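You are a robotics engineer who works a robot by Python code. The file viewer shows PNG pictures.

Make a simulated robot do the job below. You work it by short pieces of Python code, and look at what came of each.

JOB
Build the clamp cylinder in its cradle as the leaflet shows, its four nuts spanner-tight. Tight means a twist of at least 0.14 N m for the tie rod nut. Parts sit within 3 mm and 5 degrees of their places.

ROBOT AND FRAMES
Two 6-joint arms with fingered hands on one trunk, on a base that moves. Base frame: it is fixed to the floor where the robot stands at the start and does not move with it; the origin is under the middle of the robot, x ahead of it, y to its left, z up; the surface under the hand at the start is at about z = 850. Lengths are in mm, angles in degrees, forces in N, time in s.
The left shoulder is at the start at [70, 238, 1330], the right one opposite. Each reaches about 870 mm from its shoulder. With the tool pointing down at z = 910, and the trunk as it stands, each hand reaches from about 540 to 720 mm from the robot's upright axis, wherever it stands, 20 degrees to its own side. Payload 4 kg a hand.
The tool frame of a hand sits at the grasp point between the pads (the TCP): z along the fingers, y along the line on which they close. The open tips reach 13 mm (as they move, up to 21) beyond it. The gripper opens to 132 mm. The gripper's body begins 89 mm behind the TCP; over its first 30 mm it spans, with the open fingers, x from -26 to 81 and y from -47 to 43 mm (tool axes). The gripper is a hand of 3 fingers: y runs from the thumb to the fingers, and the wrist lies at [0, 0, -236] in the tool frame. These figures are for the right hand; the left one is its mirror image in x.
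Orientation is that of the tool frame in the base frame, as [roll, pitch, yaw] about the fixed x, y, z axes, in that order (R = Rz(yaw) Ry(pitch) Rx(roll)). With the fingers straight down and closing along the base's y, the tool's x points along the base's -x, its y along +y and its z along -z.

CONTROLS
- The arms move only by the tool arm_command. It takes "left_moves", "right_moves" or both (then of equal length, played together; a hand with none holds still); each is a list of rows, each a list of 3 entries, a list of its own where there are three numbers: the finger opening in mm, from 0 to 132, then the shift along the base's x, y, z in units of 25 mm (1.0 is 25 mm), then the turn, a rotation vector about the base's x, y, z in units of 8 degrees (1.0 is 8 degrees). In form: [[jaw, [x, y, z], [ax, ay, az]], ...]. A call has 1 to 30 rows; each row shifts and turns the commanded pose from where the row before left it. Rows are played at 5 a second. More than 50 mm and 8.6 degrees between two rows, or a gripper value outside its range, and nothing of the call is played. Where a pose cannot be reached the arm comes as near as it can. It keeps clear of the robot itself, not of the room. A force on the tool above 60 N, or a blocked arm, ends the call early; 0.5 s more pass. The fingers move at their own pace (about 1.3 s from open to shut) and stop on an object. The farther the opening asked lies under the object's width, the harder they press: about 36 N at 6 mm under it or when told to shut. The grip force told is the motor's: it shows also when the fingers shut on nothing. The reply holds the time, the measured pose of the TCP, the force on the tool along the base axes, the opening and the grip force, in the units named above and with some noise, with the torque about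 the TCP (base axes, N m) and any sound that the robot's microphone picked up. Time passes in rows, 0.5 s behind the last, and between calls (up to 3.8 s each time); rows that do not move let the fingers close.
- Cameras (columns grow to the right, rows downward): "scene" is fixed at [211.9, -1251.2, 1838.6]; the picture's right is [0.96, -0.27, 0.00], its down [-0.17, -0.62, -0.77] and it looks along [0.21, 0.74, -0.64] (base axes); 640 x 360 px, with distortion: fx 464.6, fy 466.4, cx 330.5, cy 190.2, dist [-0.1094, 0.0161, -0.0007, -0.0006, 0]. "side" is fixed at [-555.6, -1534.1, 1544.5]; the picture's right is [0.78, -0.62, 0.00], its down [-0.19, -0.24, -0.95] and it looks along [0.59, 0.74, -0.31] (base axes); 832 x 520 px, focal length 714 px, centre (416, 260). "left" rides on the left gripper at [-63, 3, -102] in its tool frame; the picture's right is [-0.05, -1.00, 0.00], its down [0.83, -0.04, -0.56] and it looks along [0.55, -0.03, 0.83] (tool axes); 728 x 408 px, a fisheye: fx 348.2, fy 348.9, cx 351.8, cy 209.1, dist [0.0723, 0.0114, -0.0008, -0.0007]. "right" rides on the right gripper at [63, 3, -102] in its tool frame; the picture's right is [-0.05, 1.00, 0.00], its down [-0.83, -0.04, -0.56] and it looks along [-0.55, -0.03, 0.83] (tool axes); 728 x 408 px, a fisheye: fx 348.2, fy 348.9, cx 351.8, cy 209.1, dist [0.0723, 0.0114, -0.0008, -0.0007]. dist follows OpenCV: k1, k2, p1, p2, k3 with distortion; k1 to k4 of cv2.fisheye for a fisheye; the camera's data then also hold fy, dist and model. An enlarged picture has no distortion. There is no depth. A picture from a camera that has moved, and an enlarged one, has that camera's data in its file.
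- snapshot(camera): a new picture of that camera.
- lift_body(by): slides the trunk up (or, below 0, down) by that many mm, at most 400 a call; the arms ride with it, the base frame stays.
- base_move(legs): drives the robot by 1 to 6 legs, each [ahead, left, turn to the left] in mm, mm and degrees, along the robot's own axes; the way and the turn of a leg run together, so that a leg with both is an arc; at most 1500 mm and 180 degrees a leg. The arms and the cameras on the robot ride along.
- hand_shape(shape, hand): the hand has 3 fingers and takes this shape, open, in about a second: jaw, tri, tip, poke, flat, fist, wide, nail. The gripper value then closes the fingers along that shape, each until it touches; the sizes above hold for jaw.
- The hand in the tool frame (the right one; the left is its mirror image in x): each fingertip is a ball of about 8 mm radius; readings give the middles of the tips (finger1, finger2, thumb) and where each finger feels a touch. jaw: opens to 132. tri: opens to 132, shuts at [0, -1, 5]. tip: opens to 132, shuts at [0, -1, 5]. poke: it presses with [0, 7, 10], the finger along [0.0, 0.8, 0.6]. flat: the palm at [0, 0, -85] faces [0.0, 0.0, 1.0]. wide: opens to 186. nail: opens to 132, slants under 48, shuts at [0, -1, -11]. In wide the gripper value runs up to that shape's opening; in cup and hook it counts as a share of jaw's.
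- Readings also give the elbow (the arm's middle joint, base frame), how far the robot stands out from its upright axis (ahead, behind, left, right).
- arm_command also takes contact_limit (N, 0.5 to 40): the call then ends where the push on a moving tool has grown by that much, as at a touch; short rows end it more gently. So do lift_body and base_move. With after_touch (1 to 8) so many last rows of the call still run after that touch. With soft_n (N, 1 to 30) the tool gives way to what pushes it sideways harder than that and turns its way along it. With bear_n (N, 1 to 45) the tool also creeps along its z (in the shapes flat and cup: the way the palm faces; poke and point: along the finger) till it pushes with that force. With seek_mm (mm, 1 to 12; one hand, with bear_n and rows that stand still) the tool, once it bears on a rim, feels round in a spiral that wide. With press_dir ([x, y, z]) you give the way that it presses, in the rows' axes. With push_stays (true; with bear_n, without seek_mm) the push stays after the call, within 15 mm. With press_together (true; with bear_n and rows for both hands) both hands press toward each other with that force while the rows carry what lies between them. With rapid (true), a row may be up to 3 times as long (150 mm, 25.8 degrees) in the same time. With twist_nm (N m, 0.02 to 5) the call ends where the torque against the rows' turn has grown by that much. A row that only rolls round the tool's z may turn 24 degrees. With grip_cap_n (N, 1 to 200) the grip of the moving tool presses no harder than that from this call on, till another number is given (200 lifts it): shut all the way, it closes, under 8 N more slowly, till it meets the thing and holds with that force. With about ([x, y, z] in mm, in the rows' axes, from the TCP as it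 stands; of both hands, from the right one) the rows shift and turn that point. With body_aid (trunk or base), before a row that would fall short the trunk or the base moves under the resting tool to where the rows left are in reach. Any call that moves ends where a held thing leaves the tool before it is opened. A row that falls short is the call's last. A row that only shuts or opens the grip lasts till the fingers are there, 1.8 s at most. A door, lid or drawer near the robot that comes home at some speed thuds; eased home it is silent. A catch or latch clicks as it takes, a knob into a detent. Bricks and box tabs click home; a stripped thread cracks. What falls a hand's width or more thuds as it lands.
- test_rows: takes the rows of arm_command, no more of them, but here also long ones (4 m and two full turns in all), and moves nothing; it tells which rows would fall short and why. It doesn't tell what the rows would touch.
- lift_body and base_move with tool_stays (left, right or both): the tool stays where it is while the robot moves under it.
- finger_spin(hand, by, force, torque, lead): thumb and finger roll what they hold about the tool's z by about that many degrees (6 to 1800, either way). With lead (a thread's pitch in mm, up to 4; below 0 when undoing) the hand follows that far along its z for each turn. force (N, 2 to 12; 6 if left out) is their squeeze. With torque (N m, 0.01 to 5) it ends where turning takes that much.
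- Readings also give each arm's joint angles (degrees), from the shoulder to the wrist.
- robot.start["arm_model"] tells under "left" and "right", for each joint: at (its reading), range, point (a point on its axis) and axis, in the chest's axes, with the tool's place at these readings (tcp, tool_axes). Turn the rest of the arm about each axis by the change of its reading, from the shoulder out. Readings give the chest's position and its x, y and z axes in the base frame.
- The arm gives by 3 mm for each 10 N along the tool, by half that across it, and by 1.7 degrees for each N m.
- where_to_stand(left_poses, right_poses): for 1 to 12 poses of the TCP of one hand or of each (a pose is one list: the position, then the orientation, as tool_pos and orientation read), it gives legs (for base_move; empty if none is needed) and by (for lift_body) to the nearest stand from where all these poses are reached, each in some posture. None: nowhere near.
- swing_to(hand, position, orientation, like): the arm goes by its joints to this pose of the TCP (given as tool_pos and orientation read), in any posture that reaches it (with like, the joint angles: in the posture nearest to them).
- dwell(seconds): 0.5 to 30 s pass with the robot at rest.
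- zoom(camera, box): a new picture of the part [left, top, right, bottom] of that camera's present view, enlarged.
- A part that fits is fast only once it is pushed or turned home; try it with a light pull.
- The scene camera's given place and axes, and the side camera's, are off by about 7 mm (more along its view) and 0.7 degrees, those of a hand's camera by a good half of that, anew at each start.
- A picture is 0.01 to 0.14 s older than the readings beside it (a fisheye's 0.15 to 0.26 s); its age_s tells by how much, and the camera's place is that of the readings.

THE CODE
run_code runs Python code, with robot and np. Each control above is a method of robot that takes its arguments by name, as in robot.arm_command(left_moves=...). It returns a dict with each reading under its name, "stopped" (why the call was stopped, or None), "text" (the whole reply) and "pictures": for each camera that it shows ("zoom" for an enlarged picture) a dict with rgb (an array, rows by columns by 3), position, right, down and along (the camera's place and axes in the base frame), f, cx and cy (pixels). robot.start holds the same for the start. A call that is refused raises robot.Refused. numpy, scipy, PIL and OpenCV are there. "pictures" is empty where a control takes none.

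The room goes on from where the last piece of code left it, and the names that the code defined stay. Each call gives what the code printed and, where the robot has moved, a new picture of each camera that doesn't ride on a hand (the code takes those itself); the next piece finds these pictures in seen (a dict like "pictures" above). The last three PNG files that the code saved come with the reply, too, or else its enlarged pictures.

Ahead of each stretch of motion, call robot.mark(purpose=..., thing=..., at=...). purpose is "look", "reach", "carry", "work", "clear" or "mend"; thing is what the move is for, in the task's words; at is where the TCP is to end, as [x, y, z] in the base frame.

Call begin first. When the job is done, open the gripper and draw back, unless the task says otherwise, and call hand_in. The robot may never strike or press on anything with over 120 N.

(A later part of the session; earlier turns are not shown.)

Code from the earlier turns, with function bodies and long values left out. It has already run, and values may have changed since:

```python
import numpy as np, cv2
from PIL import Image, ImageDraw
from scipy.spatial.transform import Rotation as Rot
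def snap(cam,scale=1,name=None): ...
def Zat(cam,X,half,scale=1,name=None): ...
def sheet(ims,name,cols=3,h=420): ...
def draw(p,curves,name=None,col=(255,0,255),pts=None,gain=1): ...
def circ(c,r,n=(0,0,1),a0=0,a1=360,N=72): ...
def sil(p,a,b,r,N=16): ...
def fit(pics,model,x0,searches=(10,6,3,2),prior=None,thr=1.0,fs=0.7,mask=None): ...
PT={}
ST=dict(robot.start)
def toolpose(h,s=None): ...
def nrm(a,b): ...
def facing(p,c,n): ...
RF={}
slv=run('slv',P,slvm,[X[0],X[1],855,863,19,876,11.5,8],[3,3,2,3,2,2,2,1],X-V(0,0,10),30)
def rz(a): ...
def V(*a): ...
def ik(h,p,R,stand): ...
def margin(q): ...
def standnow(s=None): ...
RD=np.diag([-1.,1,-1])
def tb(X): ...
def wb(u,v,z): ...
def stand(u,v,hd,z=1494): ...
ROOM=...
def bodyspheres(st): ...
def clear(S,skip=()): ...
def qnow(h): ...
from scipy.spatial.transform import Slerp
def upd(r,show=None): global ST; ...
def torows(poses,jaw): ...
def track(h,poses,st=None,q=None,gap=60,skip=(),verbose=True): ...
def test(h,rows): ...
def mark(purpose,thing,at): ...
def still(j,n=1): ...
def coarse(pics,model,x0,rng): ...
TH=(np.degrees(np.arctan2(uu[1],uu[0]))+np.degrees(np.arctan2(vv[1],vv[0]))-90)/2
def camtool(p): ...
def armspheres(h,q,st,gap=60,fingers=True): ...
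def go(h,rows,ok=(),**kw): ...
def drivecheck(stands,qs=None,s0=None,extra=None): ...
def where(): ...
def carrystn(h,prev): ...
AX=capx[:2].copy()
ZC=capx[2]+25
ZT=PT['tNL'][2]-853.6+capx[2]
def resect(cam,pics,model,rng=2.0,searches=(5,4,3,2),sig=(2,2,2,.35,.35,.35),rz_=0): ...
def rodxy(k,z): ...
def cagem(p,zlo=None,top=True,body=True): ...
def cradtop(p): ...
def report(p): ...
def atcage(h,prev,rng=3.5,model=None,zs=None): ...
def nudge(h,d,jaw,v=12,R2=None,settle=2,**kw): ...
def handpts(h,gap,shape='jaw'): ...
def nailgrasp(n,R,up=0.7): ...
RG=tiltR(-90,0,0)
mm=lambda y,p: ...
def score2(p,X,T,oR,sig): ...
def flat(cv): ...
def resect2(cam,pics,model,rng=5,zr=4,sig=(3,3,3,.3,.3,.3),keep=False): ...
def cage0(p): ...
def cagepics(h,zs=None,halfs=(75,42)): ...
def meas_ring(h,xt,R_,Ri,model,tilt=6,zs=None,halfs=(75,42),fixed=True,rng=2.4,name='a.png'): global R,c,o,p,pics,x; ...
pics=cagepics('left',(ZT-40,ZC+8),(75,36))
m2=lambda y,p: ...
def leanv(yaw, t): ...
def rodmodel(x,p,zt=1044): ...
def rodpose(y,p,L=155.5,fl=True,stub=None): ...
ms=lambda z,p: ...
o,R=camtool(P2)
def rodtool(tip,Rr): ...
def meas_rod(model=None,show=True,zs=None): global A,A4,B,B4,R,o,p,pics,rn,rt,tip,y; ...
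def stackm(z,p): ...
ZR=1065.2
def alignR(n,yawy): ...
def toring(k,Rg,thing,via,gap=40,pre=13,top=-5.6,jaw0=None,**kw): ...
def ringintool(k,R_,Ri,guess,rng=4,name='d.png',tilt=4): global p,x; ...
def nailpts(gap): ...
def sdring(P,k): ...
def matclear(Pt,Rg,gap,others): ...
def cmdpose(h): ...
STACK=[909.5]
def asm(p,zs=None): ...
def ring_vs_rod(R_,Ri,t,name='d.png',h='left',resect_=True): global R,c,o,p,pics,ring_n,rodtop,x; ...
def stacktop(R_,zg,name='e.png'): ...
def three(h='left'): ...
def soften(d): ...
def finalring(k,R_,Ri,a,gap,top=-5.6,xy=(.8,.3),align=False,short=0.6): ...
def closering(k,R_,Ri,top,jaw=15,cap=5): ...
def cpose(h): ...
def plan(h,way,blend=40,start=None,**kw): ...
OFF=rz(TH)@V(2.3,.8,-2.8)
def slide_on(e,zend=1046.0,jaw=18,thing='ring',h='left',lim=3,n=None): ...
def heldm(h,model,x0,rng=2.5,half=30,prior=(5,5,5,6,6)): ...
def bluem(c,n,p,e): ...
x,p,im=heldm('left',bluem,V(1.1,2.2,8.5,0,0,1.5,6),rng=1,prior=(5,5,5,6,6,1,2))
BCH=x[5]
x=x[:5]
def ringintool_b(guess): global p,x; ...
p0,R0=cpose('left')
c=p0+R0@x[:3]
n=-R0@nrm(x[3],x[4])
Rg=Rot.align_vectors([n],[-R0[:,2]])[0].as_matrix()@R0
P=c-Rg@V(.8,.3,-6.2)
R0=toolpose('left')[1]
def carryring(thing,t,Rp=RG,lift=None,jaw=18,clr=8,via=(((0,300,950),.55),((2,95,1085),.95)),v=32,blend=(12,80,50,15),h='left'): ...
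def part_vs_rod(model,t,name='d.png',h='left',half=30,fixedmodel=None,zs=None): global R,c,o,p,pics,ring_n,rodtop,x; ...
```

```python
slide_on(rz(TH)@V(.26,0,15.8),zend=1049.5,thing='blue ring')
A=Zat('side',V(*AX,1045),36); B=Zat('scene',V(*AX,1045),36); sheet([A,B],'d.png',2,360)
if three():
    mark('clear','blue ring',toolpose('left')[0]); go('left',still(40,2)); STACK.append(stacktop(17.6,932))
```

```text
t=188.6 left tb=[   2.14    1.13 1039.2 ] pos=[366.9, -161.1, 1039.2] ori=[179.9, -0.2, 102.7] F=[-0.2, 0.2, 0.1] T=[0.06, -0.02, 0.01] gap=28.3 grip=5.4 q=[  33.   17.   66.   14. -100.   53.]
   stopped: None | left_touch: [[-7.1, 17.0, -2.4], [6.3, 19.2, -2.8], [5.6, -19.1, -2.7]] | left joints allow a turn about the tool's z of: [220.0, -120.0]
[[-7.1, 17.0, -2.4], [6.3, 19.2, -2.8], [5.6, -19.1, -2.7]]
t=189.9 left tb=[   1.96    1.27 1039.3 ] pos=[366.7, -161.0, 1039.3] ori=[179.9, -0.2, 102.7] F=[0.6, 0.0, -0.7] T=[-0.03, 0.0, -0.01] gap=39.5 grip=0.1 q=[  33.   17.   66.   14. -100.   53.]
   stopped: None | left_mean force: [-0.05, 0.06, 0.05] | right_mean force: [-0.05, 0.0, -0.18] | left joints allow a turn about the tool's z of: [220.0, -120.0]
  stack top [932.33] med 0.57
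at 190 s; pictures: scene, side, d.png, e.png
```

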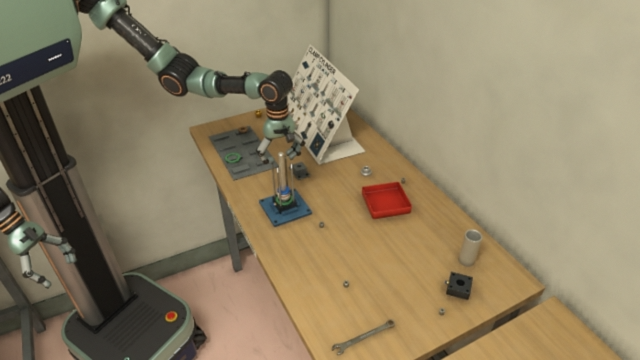

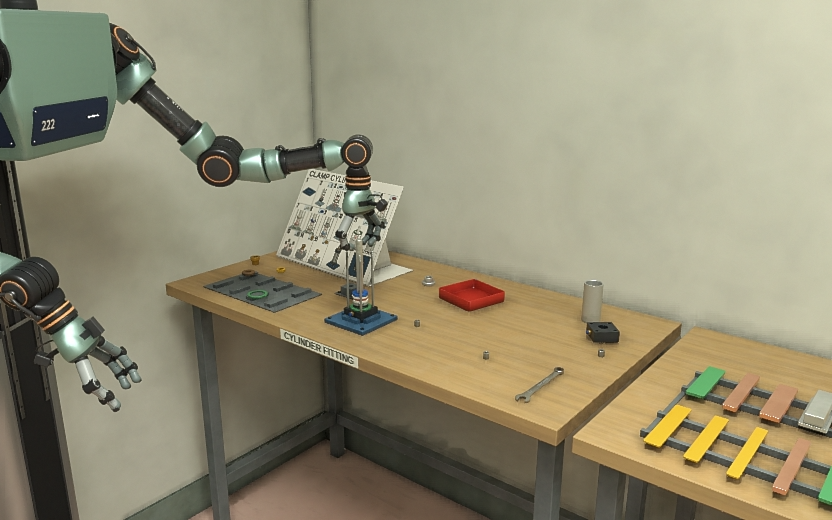

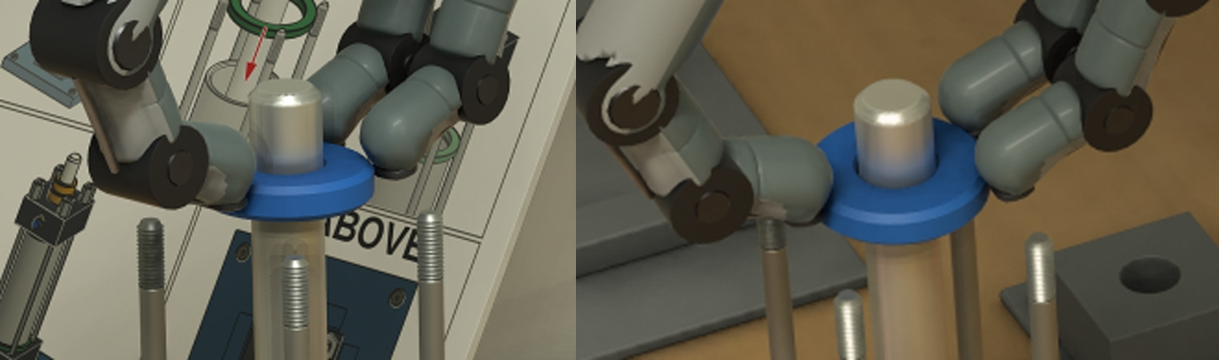

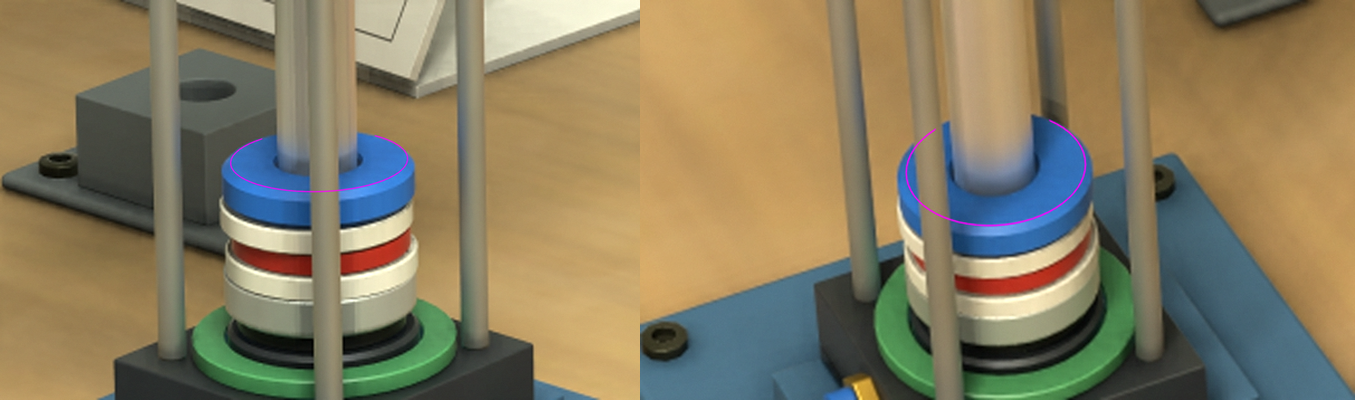

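```python
print(ROOM.keys()); 
for k in ('sleeve','slv','tube','bush','yr'):
    if k in globals() and isinstance(globals()[k],np.ndarray): print(k,globals()[k])
print({k:np.round(tb(v),1).tolist() for k,v in PT.items() if k[0] in'nks'})
def q_ok(h,X,st,R=RD):
    so=ik(h,X,R,st)
    if not so: return -99,None
    q=so[0]; m=min(q[0]+66,q[1]+9,72-q[1],q[2]-28,140-q[2],115-abs(q[4]),abs(q[4])-15); return m,q
T={'slv':(321,38,858),'slvP':(0,0,1085),'tube':(367,-440,945),'tubeP':(0,0,1168),'cap':(278,-512,868),'capP':(0,0,1090),'A':(66,-125,862),'B':(21,-357,862),'C':(192,-550,862),'D':(408,-63,862),'nutP':(-21,-21,1060),'span':(60,-505,857)}
res=[]
for hd in range(-10,101,10):
  for u in range(-620,-120,30):
    for v in range(-520,120,30):
        st=stand(u,v,hd,1492)
        if clear(bodyspheres(st),skip=('leaflet',))[0]<40: continue
        row={}
        for k,X in T.items():
            row[k]=max((q_ok('right',wb(*X),stand(u,v,hd,z))[0],z) for z in((1492,) if k[-1]=='P' else(1492,1400,1320)))
        res.append(((u,v,hd),row))
def best(keys,n=6):
    for s_,row in sorted(res,key=lambda r:-min(r[1][k][0] for k in keys))[:n]: print(keys,s_,{k:(round(a),z) for k,(a,z) in row.items() if a>0})
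best(['slv','slvP']);print();best(['tube','tubeP']);print();best(['cap','capP']);print();best(['slv','slvP','tube','cap','capP','nutP'])
```

```text
dict_keys(['table', 'table2', 'wallL', 'wallB', 'leaflet', 'tube', 'tray', 'legL', 'legR', 'bench3', 'cage', 'holder', 'prod'])
slv [671.56 -53.88 855.78 861.75  19.29 875.22  11.93   8.2 ]
tube [ 820.05 -511.13  853.6   952.67   23.38   19.84]
bush [367.03 416.9  854.27 870.26  10.6  878.5   14.81   8.11]
yr [395.4  307.36 854.81 861.82  13.03   8.32]
{'kFL': [307.5, -513.6, 885.1], 'kFR': [276.0, -542.6, 885.1], 'kNL': [278.6, -482.1, 885.1], 'kNR': [247.0, -511.2, 885.1], 'nB': [19.8, -358.2, 867.3], 'nC': [191.6, -549.8, 867.3], 'slv': [321.6, 37.9, 875.2], 'spig': [101.1, -325.5, 885.1], 'nA': [66.5, -126.5, 867.3], 'nD': [407.4, -64.2, 868.1], 'spig2': [0.0, 0.6, 896.8]}
['slv', 'slvP'] (-440, -190, 70) {'slv': (15, 1320), 'slvP': (12, 1492), 'tubeP': (1, 1492), 'capP': (11, 1492), 'A': (31, 1492), 'nutP': (10, 1492)}
['slv', 'slvP'] (-410, -280, 80) {'slv': (17, 1320), 'slvP': (11, 1492), 'tubeP': (8, 1492), 'capP': (11, 1492), 'A': (33, 1492), 'C': (4, 1492), 'nutP': (13, 1492)}
['slv', 'slvP'] (-410, -250, 80) {'slv': (18, 1320), 'slvP': (11, 1492), 'capP': (10, 1492), 'A': (29, 1492), 'C': (8, 1492), 'nutP': (9, 1492)}
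['slv', 'slvP'] (-380, -250, 80) {'slv': (18, 1400), 'slvP': (8, 1492), 'tube': (4, 1492), 'tubeP': (0, 1492), 'capP': (7, 1492), 'A': (28, 1492), 'C': (1, 1492), 'D': (7, 1320), 'nutP': (6, 1492)}
['slv', 'slvP'] (-440, -100, 60) {'slv': (22, 1320), 'slvP': (7, 1492), 'capP': (6, 1492), 'A': (31, 1492), 'C': (1, 1400), 'nutP': (5, 1492), 'span': (3, 1492)}
['slv', 'slvP'] (-410, -190, 70) {'slv': (26, 1320), 'slvP': (6, 1492), 'tubeP': (1, 1492), 'capP': (6, 1492), 'A': (33, 1492), 'D': (2, 1320), 'nutP': (7, 1492)}

['tube', 'tubeP'] (-470, -520, 70) {'slvP': (12, 1492), 'tube': (7, 1320), 'tubeP': (5, 1492), 'cap': (7, 1400), 'capP': (12, 1492), 'A': (24, 1400), 'B': (37, 1492), 'C': (18, 1492), 'nutP': (11, 1492), 'span': (25, 1492)}
['tube', 'tubeP'] (-440, -520, 70) {'slvP': (9, 1492), 'tube': (11, 1400), 'tubeP': (3, 1492), 'cap': (16, 1492), 'capP': (9, 1492), 'A': (21, 1400), 'B': (33, 1492), 'C': (17, 1492), 'nutP': (7, 1492), 'span': (26, 1492)}
['tube', 'tubeP'] (-470, -460, 60) {'slvP': (2, 1492), 'tube': (12, 1320), 'tubeP': (2, 1492), 'cap': (15, 1400), 'capP': (2, 1492), 'A': (16, 1400), 'B': (32, 1492), 'C': (22, 1492), 'nutP': (1, 1492), 'span': (28, 1492)}
['tube', 'tubeP'] (-470, -490, 60) {'slvP': (2, 1492), 'tube': (8, 1320), 'tubeP': (1, 1492), 'cap': (18, 1400), 'capP': (2, 1492), 'A': (14, 1320), 'B': (28, 1492), 'C': (25, 1492), 'nutP': (0, 1492), 'span': (32, 1492)}
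['tube', 'tubeP'] (-380, -250, 80) {'slv': (18, 1400), 'slvP': (8, 1492), 'tube': (4, 1492), 'tubeP': (0, 1492), 'capP': (7, 1492), 'A': (28, 1492), 'C': (1, 1492), 'D': (7, 1320), 'nutP': (6, 1492)}
['tube', 'tubeP'] (-470, -520, 60) {'tube': (3, 1320), 'tubeP': (0, 1492), 'cap': (22, 1400), 'A': (12, 1320), 'B': (25, 1492), 'C': (27, 1492), 'span': (36, 1492)}

['cap', 'capP'] (-500, -520, 70) {'slvP': (12, 1492), 'tubeP': (8, 1492), 'cap': (11, 1400), 'capP': (13, 1492), 'A': (21, 1400), 'B': (40, 1492), 'C': (19, 1492), 'nutP': (13, 1492), 'span': (23, 1492)}
['cap', 'capP'] (-440, -490, 70) {'slvP': (10, 1492), 'tube': (7, 1400), 'cap': (17, 1492), 'capP': (9, 1492), 'A': (24, 1400), 'B': (37, 1492), 'C': (16, 1492), 'nutP': (8, 1492), 'span': (21, 1492)}
['cap', 'capP'] (-440, -520, 70) {'slvP': (9, 1492), 'tube': (11, 1400), 'tubeP': (3, 1492), 'cap': (16, 1492), 'capP': (9, 1492), 'A': (21, 1400), 'B': (33, 1492), 'C': (17, 1492), 'nutP': (7, 1492), 'span': (26, 1492)}
['cap', 'capP'] (-500, -490, 70) {'slvP': (15, 1492), 'tubeP': (2, 1492), 'cap': (9, 1400), 'capP': (14, 1492), 'A': (28, 1400), 'B': (38, 1492), 'C': (18, 1492), 'nutP': (14, 1492), 'span': (20, 1492)}
['cap', 'capP'] (-530, -460, 60) {'slvP': (8, 1492), 'tubeP': (8, 1492), 'cap': (11, 1320), 'capP': (8, 1492), 'A': (17, 1320), 'B': (36, 1492), 'C': (8, 1400), 'nutP': (7, 1492), 'span': (26, 1492)}
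['cap', 'capP'] (-530, -430, 60) {'slvP': (10, 1492), 'tubeP': (3, 1492), 'cap': (8, 1320), 'capP': (10, 1492), 'A': (23, 1400), 'B': (40, 1492), 'C': (6, 1492), 'nutP': (9, 1492), 'span': (23, 1492)}

['slv', 'slvP', 'tube', 'cap', 'capP', 'nutP'] (-380, -280, 80) {'slv': (22, 1320), 'slvP': (4, 1492), 'tube': (7, 1492), 'cap': (9, 1492), 'capP': (4, 1492), 'A': (34, 1492), 'D': (12, 1320), 'nutP': (6, 1492)}
['slv', 'slvP', 'tube', 'cap', 'capP', 'nutP'] (-350, -220, 80) {'slv': (21, 1400), 'slvP': (1, 1492), 'tube': (0, 1492), 'cap': (1, 1492), 'capP': (1, 1492), 'A': (22, 1492), 'D': (13, 1400), 'nutP': (0, 1492)}
['slv', 'slvP', 'tube', 'cap', 'capP', 'nutP'] (-380, -310, 80) {'slv': (22, 1320), 'tube': (5, 1492), 'cap': (11, 1492), 'A': (40, 1492), 'B': (0, 1492), 'D': (5, 1320), 'nutP': (2, 1492)}
['slv', 'slvP', 'tube', 'cap', 'capP', 'nutP'] (-410, -160, 70) {'slv': (22, 1320), 'slvP': (4, 1492), 'cap': (4, 1400), 'capP': (4, 1492), 'A': (27, 1492), 'D': (8, 1320), 'nutP': (3, 1492)}
['slv', 'slvP', 'tube', 'cap', 'capP', 'nutP'] (-410, -130, 60) {'slv': (24, 1320), 'cap': (5, 1400), 'A': (36, 1492), 'nutP': (3, 1492)}
['slv', 'slvP', 'tube', 'cap', 'capP', 'nutP'] (-350, -250, 80) {'slv': (26, 1400), 'slvP': (2, 1492), 'cap': (8, 1492), 'capP': (2, 1492), 'A': (28, 1492), 'D': (13, 1400), 'nutP': (4, 1492)}
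at 190 s; pictures: none, as the robot has not moved
```

```python
TL={'slv':(321,38,858),'slvP':(0,0,1085),'tubeP':(0,0,1168),'g1':(-65,318,862),'bush':(128,566,868),'yr':(131,450,856),'tube':(367,-440,945),'tubeL':(367,-440,1000)}
resL=[]
for hd in range(-100,-29,5):
  for u in range(-640,-220,20):
    for v in range(-260,440,20):
        st=stand(u,v,hd,1492)
        if clear(bodyspheres(st),skip=('leaflet',))[0]<40: continue
        row={}
        for k,X in TL.items():
            row[k]=max((q_ok('left',wb(*X),stand(u,v,hd,z))[0],z) for z in((1492,) if k!='slv' else(1492,1400,1320)))
        resL.append(((u,v,hd),row))
def bestL(keys,n=6):
    for s_,row in sorted(resL,key=lambda r:-min(r[1][k][0] for k in keys))[:n]: print(keys,s_,{k:(round(a),z) for k,(a,z) in row.items() if a>-3})
    print()
bestL(['slv','slvP']); bestL(['slv','slvP','tubeP']); bestL(['slv','slvP','g1']); bestL(['tubeP','g1','slvP']); bestL(['bush','yr','slvP']); bestL(['tube','tubeL'])
print([ (s_,round(min(r['slv'][0],r['slvP'][0]))) for s_,r in resL if r['slv'][1]==1492 and min(r['slv'][0],r['slvP'][0])>5])
```

```text
['slv', 'slvP'] (-460, 240, -75) {'slv': (16, 1320), 'slvP': (18, 1492), 'g1': (1, 1492), 'bush': (5, 1492), 'yr': (3, 1492)}
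['slv', 'slvP'] (-400, 300, -85) {'slv': (17, 1400), 'slvP': (14, 1492), 'g1': (0, 1492)}
['slv', 'slvP'] (-460, 200, -70) {'slv': (19, 1320), 'slvP': (14, 1492), 'tubeP': (3, 1492), 'g1': (0, 1492), 'bush': (8, 1492), 'yr': (7, 1492)}
['slv', 'slvP'] (-400, 320, -85) {'slv': (14, 1400), 'slvP': (14, 1492), 'tubeP': (5, 1492), 'g1': (3, 1492)}
['slv', 'slvP'] (-440, 240, -75) {'slv': (15, 1320), 'slvP': (14, 1492), 'tubeP': (4, 1492), 'g1': (1, 1492), 'bush': (1, 1492), 'yr': (0, 1492)}
['slv', 'slvP'] (-420, 260, -80) {'slv': (14, 1400), 'slvP': (13, 1492), 'g1': (-1, 1492)}

['slv', 'slvP', 'tubeP'] (-440, 300, -80) {'slv': (16, 1320), 'slvP': (12, 1492), 'tubeP': (10, 1492), 'g1': (4, 1492), 'yr': (-1, 1492)}
['slv', 'slvP', 'tubeP'] (-420, 340, -85) {'slv': (13, 1320), 'slvP': (13, 1492), 'tubeP': (10, 1492), 'g1': (5, 1492)}
['slv', 'slvP', 'tubeP'] (-460, 260, -75) {'slv': (11, 1320), 'slvP': (12, 1492), 'tubeP': (9, 1492), 'g1': (3, 1492), 'bush': (3, 1492), 'yr': (3, 1492)}
['slv', 'slvP', 'tubeP'] (-480, 120, -60) {'slv': (9, 1320), 'slvP': (12, 1492), 'tubeP': (8, 1492), 'g1': (0, 1492), 'yr': (18, 1492)}
['slv', 'slvP', 'tubeP'] (-480, 80, -55) {'slv': (8, 1320), 'slvP': (10, 1492), 'tubeP': (7, 1492), 'g1': (1, 1492), 'yr': (9, 1492)}
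['slv', 'slvP', 'tubeP'] (-460, 160, -65) {'slv': (20, 1320), 'slvP': (11, 1492), 'tubeP': (7, 1492), 'g1': (0, 1492), 'yr': (11, 1492)}

['slv', 'slvP', 'g1'] (-420, 360, -85) {'slv': (16, 1320), 'slvP': (9, 1492), 'tubeP': (3, 1492), 'g1': (8, 1492)}
['slv', 'slvP', 'g1'] (-440, 320, -80) {'slv': (12, 1320), 'slvP': (8, 1492), 'tubeP': (1, 1492), 'g1': (7, 1492), 'yr': (-1, 1492)}
['slv', 'slvP', 'g1'] (-420, 380, -90) {'slv': (11, 1320), 'slvP': (17, 1492), 'tubeP': (-1, 1492), 'g1': (7, 1492)}
['slv', 'slvP', 'g1'] (-440, -80, -35) {'slv': (15, 1320), 'slvP': (6, 1492), 'tubeP': (0, 1492), 'g1': (7, 1492)}
['slv', 'slvP', 'g1'] (-420, 380, -85) {'slv': (9, 1320), 'slvP': (6, 1492), 'tubeP': (-2, 1492), 'g1': (11, 1492), 'yr': (-2, 1492)}
['slv', 'slvP', 'g1'] (-420, 400, -90) {'slv': (6, 1320), 'slvP': (14, 1492), 'tubeP': (10, 1492), 'g1': (10, 1492)}

['tubeP', 'g1', 'slvP'] (-640, 400, -85) {'slvP': (20, 1492), 'tubeP': (12, 1492), 'g1': (15, 1492)}
['tubeP', 'g1', 'slvP'] (-620, 400, -85) {'slvP': (20, 1492), 'tubeP': (12, 1492), 'g1': (15, 1492)}
['tubeP', 'g1', 'slvP'] (-600, 400, -85) {'slvP': (19, 1492), 'tubeP': (11, 1492), 'g1': (15, 1492)}
['tubeP', 'g1', 'slvP'] (-640, 340, -80) {'slvP': (19, 1492), 'tubeP': (11, 1492), 'g1': (14, 1492)}
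['tubeP', 'g1', 'slvP'] (-640, 20, -50) {'slvP': (17, 1492), 'tubeP': (11, 1492), 'g1': (15, 1492)}
['tubeP', 'g1', 'slvP'] (-580, -180, -30) {'slvP': (16, 1492), 'tubeP': (11, 1492), 'g1': (15, 1492)}

['bush', 'yr', 'slvP'] (-540, 360, -80) {'slvP': (13, 1492), 'tubeP': (4, 1492), 'g1': (14, 1492), 'bush': (12, 1492), 'yr': (17, 1492)}
['bush', 'yr', 'slvP'] (-540, 380, -80) {'slvP': (11, 1492), 'tubeP': (1, 1492), 'g1': (17, 1492), 'bush': (13, 1492), 'yr': (16, 1492)}
['bush', 'yr', 'slvP'] (-500, 280, -75) {'slvP': (13, 1492), 'tubeP': (8, 1492), 'g1': (7, 1492), 'bush': (11, 1492), 'yr': (11, 1492)}
['bush', 'yr', 'slvP'] (-520, 300, -75) {'slvP': (11, 1492), 'tubeP': (3, 1492), 'g1': (10, 1492), 'bush': (11, 1492), 'yr': (16, 1492)}
['bush', 'yr', 'slvP'] (-540, 400, -85) {'slvP': (16, 1492), 'tubeP': (8, 1492), 'g1': (13, 1492), 'bush': (10, 1492), 'yr': (16, 1492)}
['bush', 'yr', 'slvP'] (-540, 380, -85) {'slvP': (18, 1492), 'tubeP': (7, 1492), 'g1': (10, 1492), 'bush': (10, 1492), 'yr': (15, 1492)}

['tube', 'tubeL'] (-260, -100, -80) {'slv': (-1, 1492), 'tube': (30, 1492), 'tubeL': (28, 1492)}
['tube', 'tubeL'] (-260, -160, -75) {'slv': (1, 1492), 'g1': (-2, 1492), 'tube': (33, 1492), 'tubeL': (27, 1492)}
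['tube', 'tubeL'] (-280, -160, -75) {'slv': (4, 1492), 'g1': (-2, 1492), 'tube': (33, 1492), 'tubeL': (27, 1492)}
['tube', 'tubeL'] (-320, -260, -65) {'slv': (11, 1492), 'tube': (30, 1492), 'tubeL': (27, 1492)}
['tube', 'tubeL'] (-300, -160, -75) {'slv': (8, 1492), 'g1': (-2, 1492), 'tube': (27, 1492), 'tubeL': (27, 1492)}
['tube', 'tubeL'] (-280, -140, -75) {'slv': (5, 1492), 'tube': (29, 1492), 'tubeL': (27, 1492)}

[((-300, -220, -80), 6), ((-300, -260, -75), 7), ((-280, -240, -75), 5)]
at 190 s; pictures: none, as the robot has not moved
```

```python
SL2=stand(-460,250,-74,1492)
p0,R0=cpose('left'); qup=ik('left',p0+V(0,0,55),R0,standnow())[0]
legs=drivecheck([SL2],{'left':qup,'right':qnow('right')})
SLV=V(*slv[:2],slv[3]); Pg=SLV-RG@V(.8,.3,-6.2)+OFF
for zc in(1380,1350,1330):
    s2=(*SL2[:3],zc); so=ik('left',Pg,RG,s2); print(zc,np.round(so[0]) if so else None,clear(armspheres('left',so[0],s2,40)) if so else '',clear(armspheres('right',qnow('right'),s2,70)),clear(bodyspheres(s2)))
for z in(1085,1168): print(np.round(ik('left',V(*AX,z),RG,SL2)[0]))
print(np.round(ik('left',wb(-65,318,862),RG,SL2)[0]))
```

```text
legs [[110.0, 124.4, -14.6]] {'left': (36, 'prod/finger'), 'right': (48, 'bench3/upper'), 'body': (87, 'bench3/base')}
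1380 None  (215, 'bench3/upper') (22, 'leaflet/base')
1350 [ 35.  48.  25.  39. -75.  30.] (49, 'leaflet/fore') (215, 'bench3/upper') (22, 'leaflet/base')
1330 [ 30.  50.  34.  42. -79.  34.] (44, 'leaflet/fore') (215, 'bench3/upper') (22, 'leaflet/base')
[  -7.   46.  120.   47. -103.   96.]
[  -2.   60.  126.   64. -106.  106.]
[-63.  39. 107.  25. -41.  90.]
at 190 s; pictures: scene, side
```

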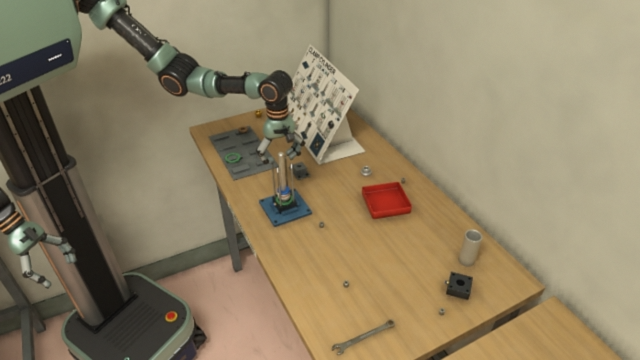

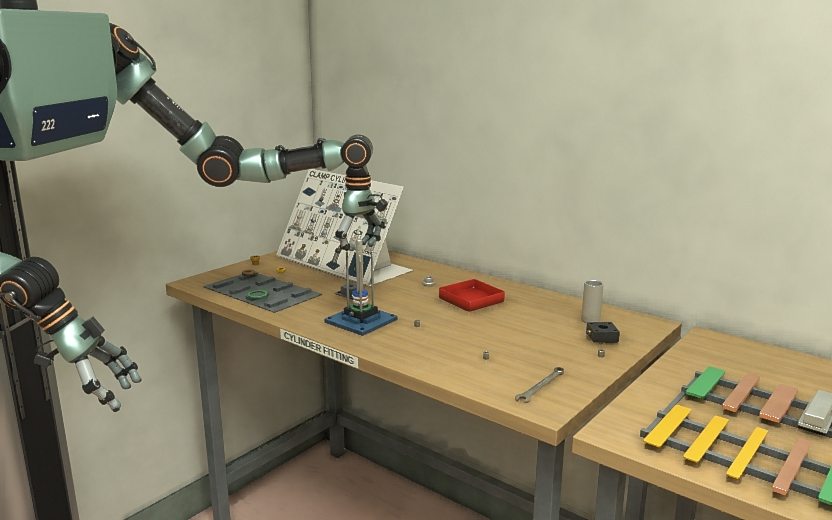

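```python
mark('clear','blue ring',p0+V(0,0,55))
go('left',torows(plan('left',[(p0+V(0,0,55),RG)],start=(p0,R0),v=28,acc=.45),40))
mark('reach','grey sleeve',Pg)
upd(robot.base_move(legs=legs),['left']); print(where())
p0,R0=cpose('left'); DZ=-160
tgt=Pg+V(0,0,-DZ+30)
ps=plan('left',[(tgt,RG)],start=(p0,R0),v=36,acc=.3); Q=track('left',ps,gap=40); test('left',torows(ps,40))
```

```text
t=191.1 left tb=[   1.42    0.67 1093.9 ] pos=[366.3, -161.7, 1093.9] ori=[-179.8, 0.3, 102.8] F=[0.6, 0.3, 0.0] T=[0.0, 0.01, 0.01] gap=39.5 grip=0.1 q=[  35.   19.   73.   16. -108.   54.]
   stopped: None | left joints allow a turn about the tool's z of: [220.0, -110.0]
t=193.2 left tb=[  57.84 -204.   1093.1 ] pos=[465.7, -349.3, 1093.1] ori=[-179.7, 0.2, 87.6] F=[-0.1, -0.2, 0.3] T=[0.0, 0.01, 0.0] gap=39.5 grip=0.1 q=[  35.   19.   73.   16. -108.   54.]
[-463.89  248.81 1492.1   -74.5 ]
  13 rows; q min [  21.   19.   40.   16. -107.   36.] max [ 35.  53.  73.  47. -83.  54.] end [ 27.  53.  40.  46. -83.  36.] margin 7.7 max step 6.3 clear (83, 'leaflet/finger')
  test: every row is in reach
left fingertips at the last pose, as now bent (base frame): [[703.0, -59.0, 1054.0], [698.0, -36.0, 1053.0], [644.0, -60.0, 1055.0]]
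at 193 s; pictures: scene, side
```

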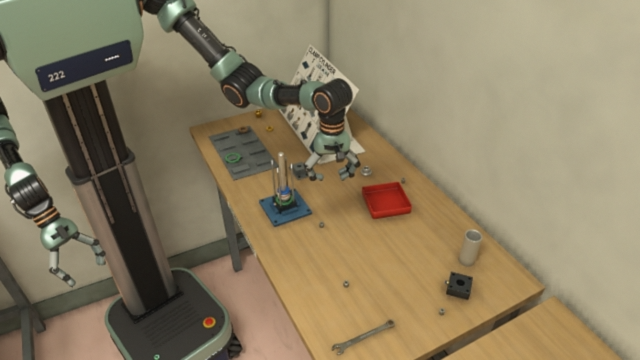

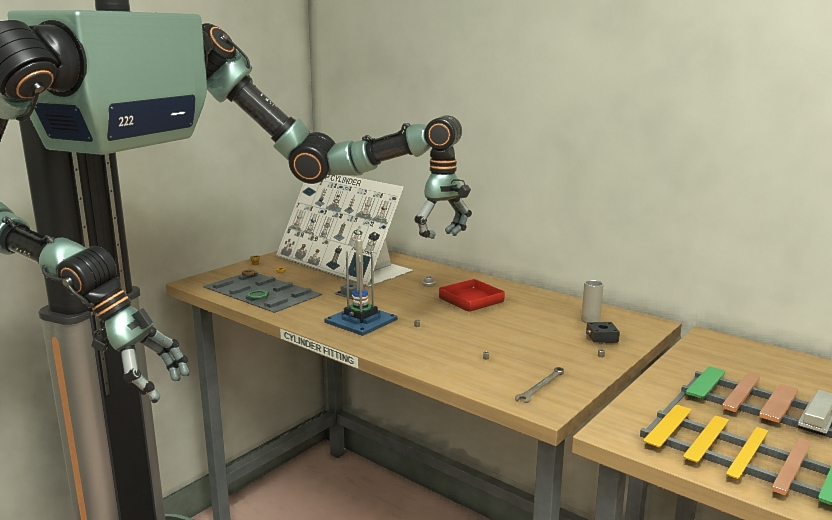

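```python
go('left',torows(ps,40))
upd(robot.lift_body(by=DZ),['left']); upd(robot.dwell(seconds=.5)); print(where())
def slvmod(c,n,p,e):
    "c: centre of the flange's top face"
    a=facing(p,c,n); H,rh,ro=(e if len(e) else SLE)
    return [circ(c-n*.4,ro,n,a-135,a+135,N=50),circ(c+n*(H-.4),rh,n,N=40),circ(c+n*H,8.75,n,N=30),circ(c-n*6.4,ro,n,a-70,a+70,N=24)]
SLE=(13.9,11.95,19.3)
p0,R0=toolpose('left'); g=(SLV+OFF-p0)@R0; print(g)
x,p,im=heldm('left',slvmod,V(*g,0,0),rng=5,half=34,prior=(5,5,5,1,1))
A=Zat('side',SLV,45); B=Zat('scene',SLV,45); sheet([im,A,B],'d.png',3,400)
```

```text
t=196.5 left tb=[ 321.95   40.52 1042.2 ] pos=[670.6, -53.4, 1042.2] ori=[179.8, 0.2, 102.4] F=[-1.1, -0.5, -0.1] T=[-0.01, 0.01, 0.01] gap=39.5 grip=0.0 q=[ 23.  55.  44.  49. -84.  39.]
   stopped: None | left joints allow a turn about the tool's z of: [210.0, -130.0]
t=199.0 left tb=[323.93  41.62 883.4 ] pos=[672.3, -51.9, 883.4] ori=[179.8, 0.2, 102.4] F=[0.4, -0.4, 0.0] T=[-0.02, 0.04, 0.01] gap=39.5 grip=0.2 q=[ 23.  55.  44.  49. -84.  38.]
   stopped: None | left_mean force: [0.19, -0.27, 0.07] | right_mean force: [-0.16, -0.11, -0.01]
[-463.99  248.83 1332.3   -74.5 ]
[-0.67  1.02 23.95]
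  held (tool) [-0.41  1.59 23.45  0.3   0.51] med 0.32
at 199 s; pictures: scene, side, d.png
```

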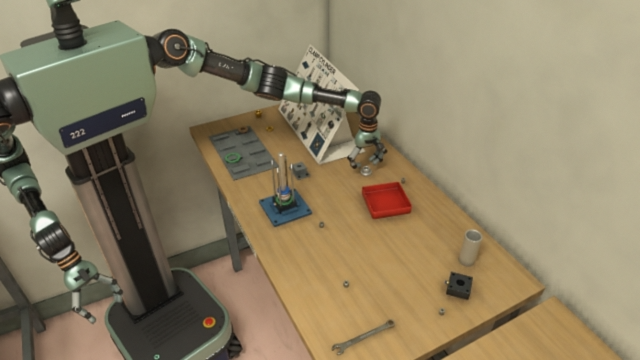

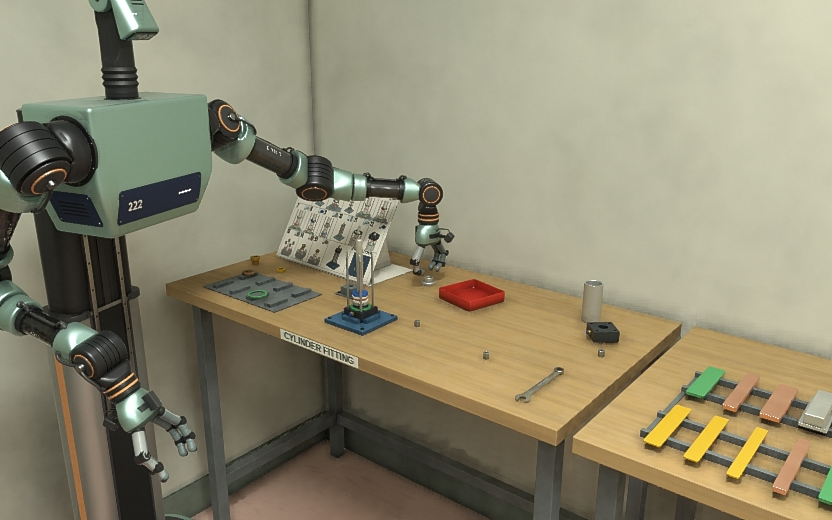

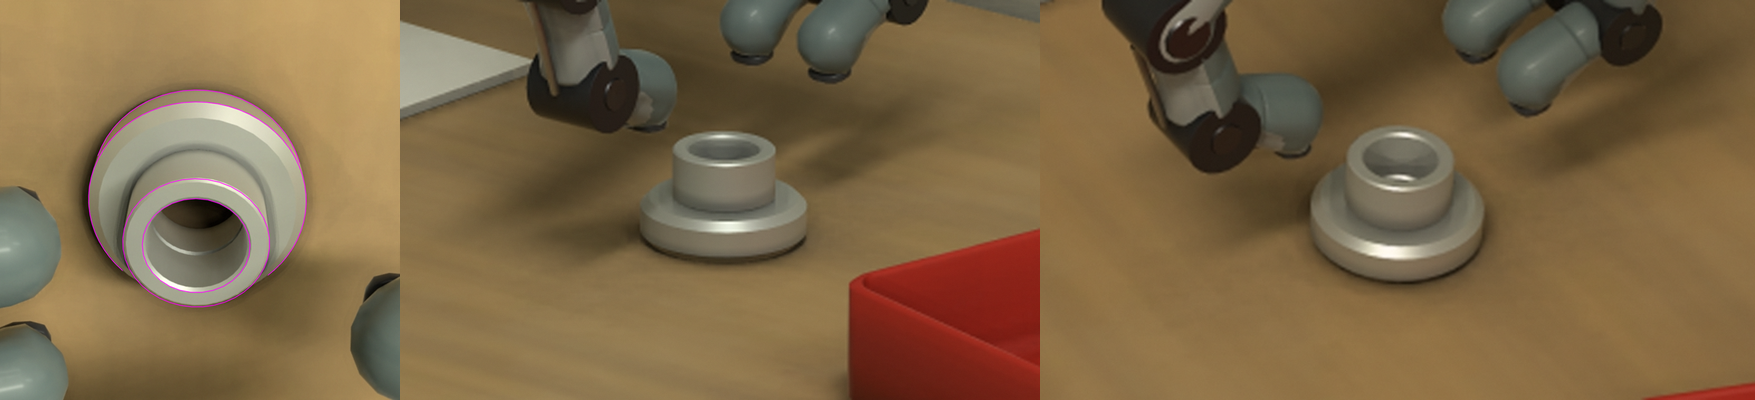

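```python
p0,R0=cpose('left'); D=x[:3]-V(.8,.3,-5.4); D[:2]*=.8; D[2]-=.8
go('left',torows(plan('left',[(p0+R0@D,R0)],start=(p0,R0),v=10,acc=.4,vend=.25),40)+still(40,3))
x,p,im=heldm('left',slvmod,V(.8,.3,-5.4,0,0),rng=2.5,half=34,prior=(5,5,5,1,1))
if abs(x[0]-.8)<1.6 and abs(x[1])<2.3 and abs(x[2]+5.4)<1.2:
    go('left',still(18,3),grip_cap_n=7); print(ST['left_touch']); x,p,im=heldm('left',slvmod,x,rng=2.5,half=34)
A=Zat('side',SLV,45); sheet([im,A],'d.png',3,400)
```

```text
t=201.3 left tb=[323.1   40.16 853.1 ] pos=[671.8, -53.5, 853.1] ori=[179.8, 0.3, 102.4] F=[-0.8, 0.4, 0.3] T=[-0.01, -0.01, -0.01] gap=39.5 grip=0.1 q=[ 28.  51.  36.  45. -79.  34.]
   stopped: None | left_mean force: [0.17, -0.15, 0.28] | right_mean force: [-0.03, 0.27, -0.06] | left joints allow a turn about the tool's z of: [200.0, -130.0]
  held (tool) [ 0.23  0.6  -5.69  0.27  0.91] med 0.42
t=202.9 left tb=[323.14  40.36 853.2 ] pos=[671.8, -53.3, 853.2] ori=[179.8, 0.3, 102.4] F=[-1.1, -0.1, 0.5] T=[0.02, -0.01, 0.02] gap=29.0 grip=7.3 q=[ 28.  51.  36.  45. -79.  34.]
   stopped: None | left_mean force: [0.23, -0.14, 0.45] | left_touch: [[-7.5, 17.4, -3.2], [7.2, 16.6, -2.8], [-4.0, -18.7, -3.0]] | right_mean force: [-0.16, 0.05, -0.16] | left joints allow a turn about the tool's z of: [200.0, -130.0]
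[[-7.5, 17.4, -3.2], [7.2, 16.6, -2.8], [-4.0, -18.7, -3.0]]
  held (tool) [ 0.2  -0.39 -5.56  0.03  0.9 ] med 0.44
at 203 s; pictures: scene, side, d.png
```

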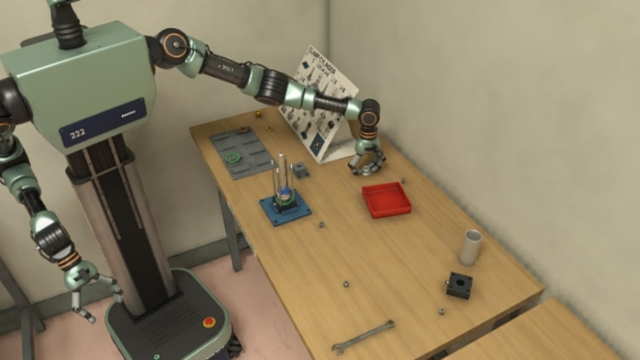

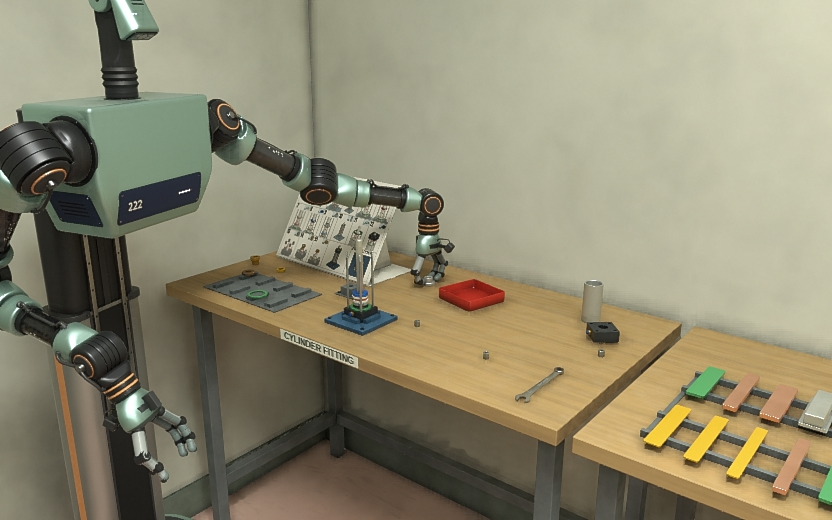

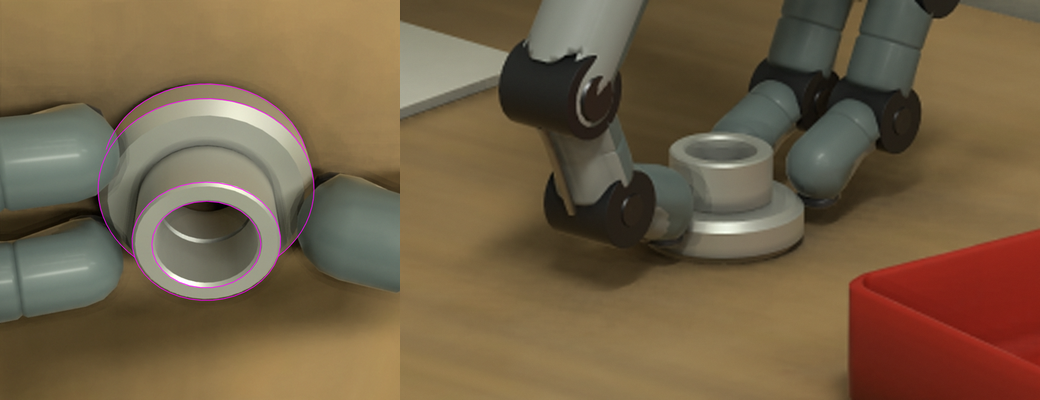

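```python
tgt=V(*AX,ZR+8+7.5)-RG@x[:3]+OFF; mark('carry','grey sleeve',tgt)
upd(robot.lift_body(by=160),['left']); assert three()
p0,R0=cpose('left')
ps=plan('left',[(wb(140,10,1092),RG),(tgt+V(0,0,15),RG),(tgt,RG)],start=(p0,R0),blend=[70,15],v=32,acc=.25,vend=.15); Q=track('left',ps,gap=30,skip=('cage','prod')); test('left',torows(ps,18))
assert min(margin(q) for q in Q)>3
go('left',torows(ps,18)+still(18,4)); print(ST['left_touch'])
e1,e2=part_vs_rod(slvmod,7.5,half=34)
```

```text
t=205.4 left tb=[ 325.17   40.73 1013.  ] pos=[673.7, -52.5, 1013.0] ori=[179.8, 0.2, 102.4] F=[-0.8, -0.5, -1.7] T=[0.0, 0.01, -0.02] gap=29.0 grip=6.8 q=[ 27.  51.  36.  45. -79.  34.]
   stopped: None | left_touch: [[-6.7, 17.4, -3.1], [7.6, 17.4, -2.3], [-3.9, -19.3, -2.8]]
  15 rows; q min [ -11.   48.   32.   43. -100.   33.] max [ 30.  68. 119.  67. -79.  97.] end [ -10.   48.  118.   48. -100.   95.] margin 15.2 max step 10.7 clear (73, 'leaflet/hand')
  test: every row is in reach
left fingertips at the last pose, as now bent (base frame): [[391.0, -168.0, 1083.0], [386.0, -144.0, 1082.0], [343.0, -166.0, 1084.0]]
t=209.3 left tb=[   1.74    2.14 1072.1 ] pos=[366.3, -160.2, 1072.1] ori=[-180.0, -0.1, 102.4] F=[0.0, 0.1, -0.6] T=[0.03, -0.02, 0.0] gap=28.9 grip=6.8 q=[ -10.   48.  119.   48. -100.   96.]
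   stopped: None | left_mean force: [0.1, 0.27, -0.17] | left_touch: [[-6.7, 18.2, -2.9], [7.1, 16.8, -3.8], [-3.5, -19.6, -3.2]] | right_mean force: [-0.3, -0.24, 0.26] | left joints allow a turn about the tool's z of: [260.0, -70.0]
[[-6.7, 18.2, -2.9], [7.1, 16.8, -3.8], [-3.5, -19.6, -3.2]]
  station [ 4.03  0.92 -3.12  0.06 -0.13 -0.14] med 0.51
  held (tool) [ 0.14 -0.37 -5.37  0.32  0.49] med 0.41
  tool by camera tb [  -0.74    1.11 1075.07] [179.85  -0.06  89.99] reading tb [   1.74    2.14 1072.1 ]
  rod - axis [-0.32 -0.32] | part - rod: hand [-0.83  0.99 15.24] fixed [-0.27  0.82 15.72] | tilt deg [ 0.17 -0.55] [0.07 0.56] cmd-vision [ 2.91  0.71 -2.9 ]
at 209 s; pictures: scene, side, d.png
```

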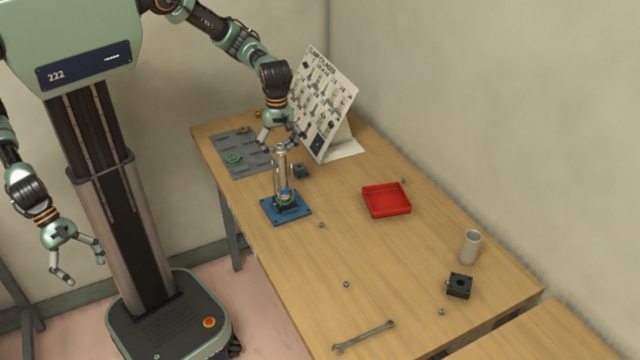

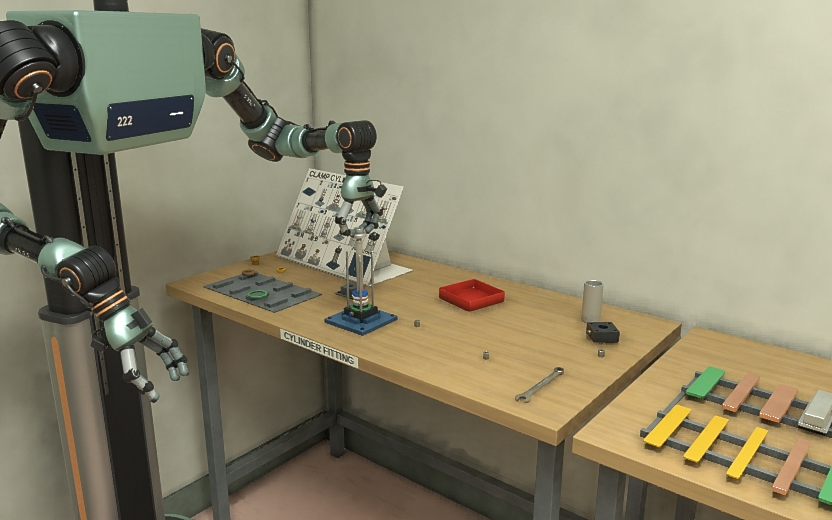

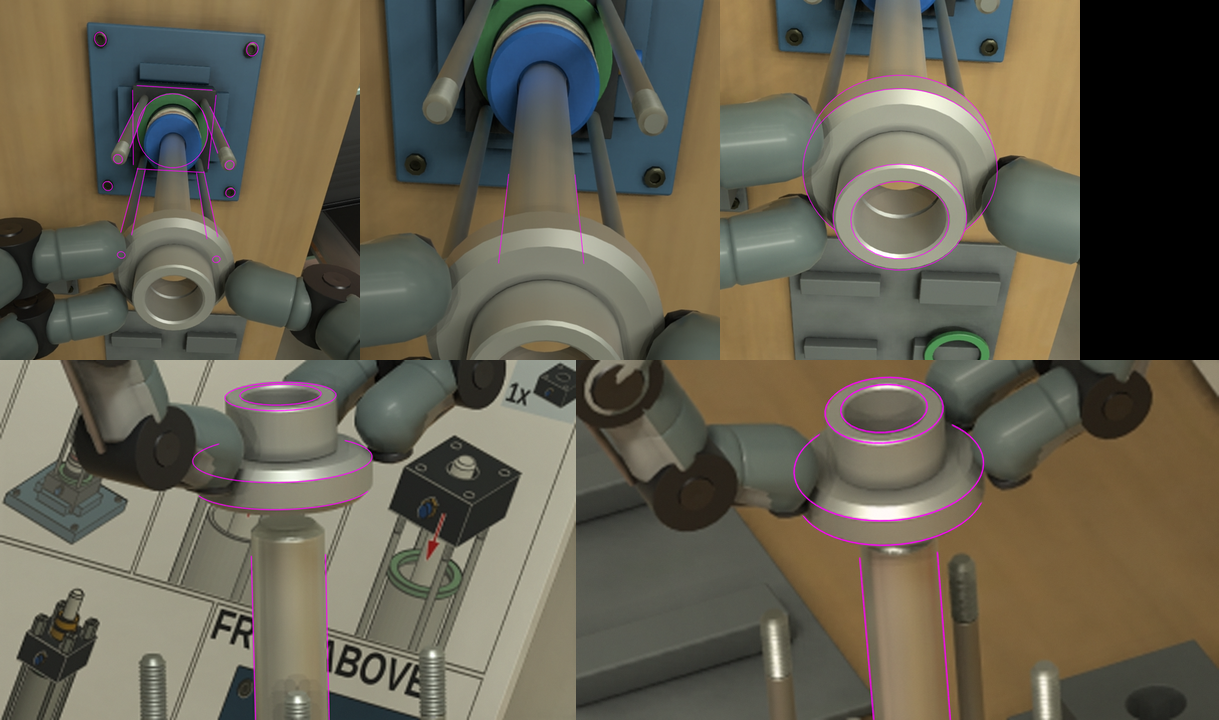

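```python
slide_on((e1+e2)/2,zend=1046.5,thing='grey sleeve',lim=4)
A=Zat('side',V(*AX,1045),36); B=Zat('scene',V(*AX,1045),36); sheet([A,B],'d.png',2,360)
if three():
    mark('clear','grey sleeve',toolpose('left')[0]); go('left',still(40,2)); print(stacktop(19.3,940))
```

```text
t=211.8 left tb=[   2.01   -1.3  1039.3 ] pos=[367.3, -163.5, 1039.3] ori=[-180.0, -0.1, 102.4] F=[0.4, 0.1, -0.6] T=[0.02, -0.01, 0.0] gap=28.8 grip=7.2 q=[-10.  42. 115.  42. -99.  91.]
   stopped: None | left_touch: [[-6.8, 18.3, -2.8], [6.9, 16.7, -3.2], [-3.8, -19.0, -3.3]] | left joints allow a turn about the tool's z of: [260.0, -80.0]
[[-6.8, 18.3, -2.8], [6.9, 16.7, -3.2], [-3.8, -19.0, -3.3]]
t=213.2 left tb=[   2.17   -1.03 1039.2 ] pos=[367.4, -163.2, 1039.2] ori=[-180.0, -0.1, 102.4] F=[0.8, -0.4, -0.7] T=[0.01, -0.04, 0.0] gap=37.5 grip=0.1 q=[-10.  42. 115.  42. -99.  91.]
   stopped: None | left_mean force: [-0.05, 0.08, 0.15] | right_mean force: [0.04, 0.19, 0.24] | left joints allow a turn about the tool's z of: [260.0, -80.0] | heard: thud
  stack top [939.98] med 1.42
939.9824254877881
at 213 s; pictures: scene, side, d.png, e.png
```

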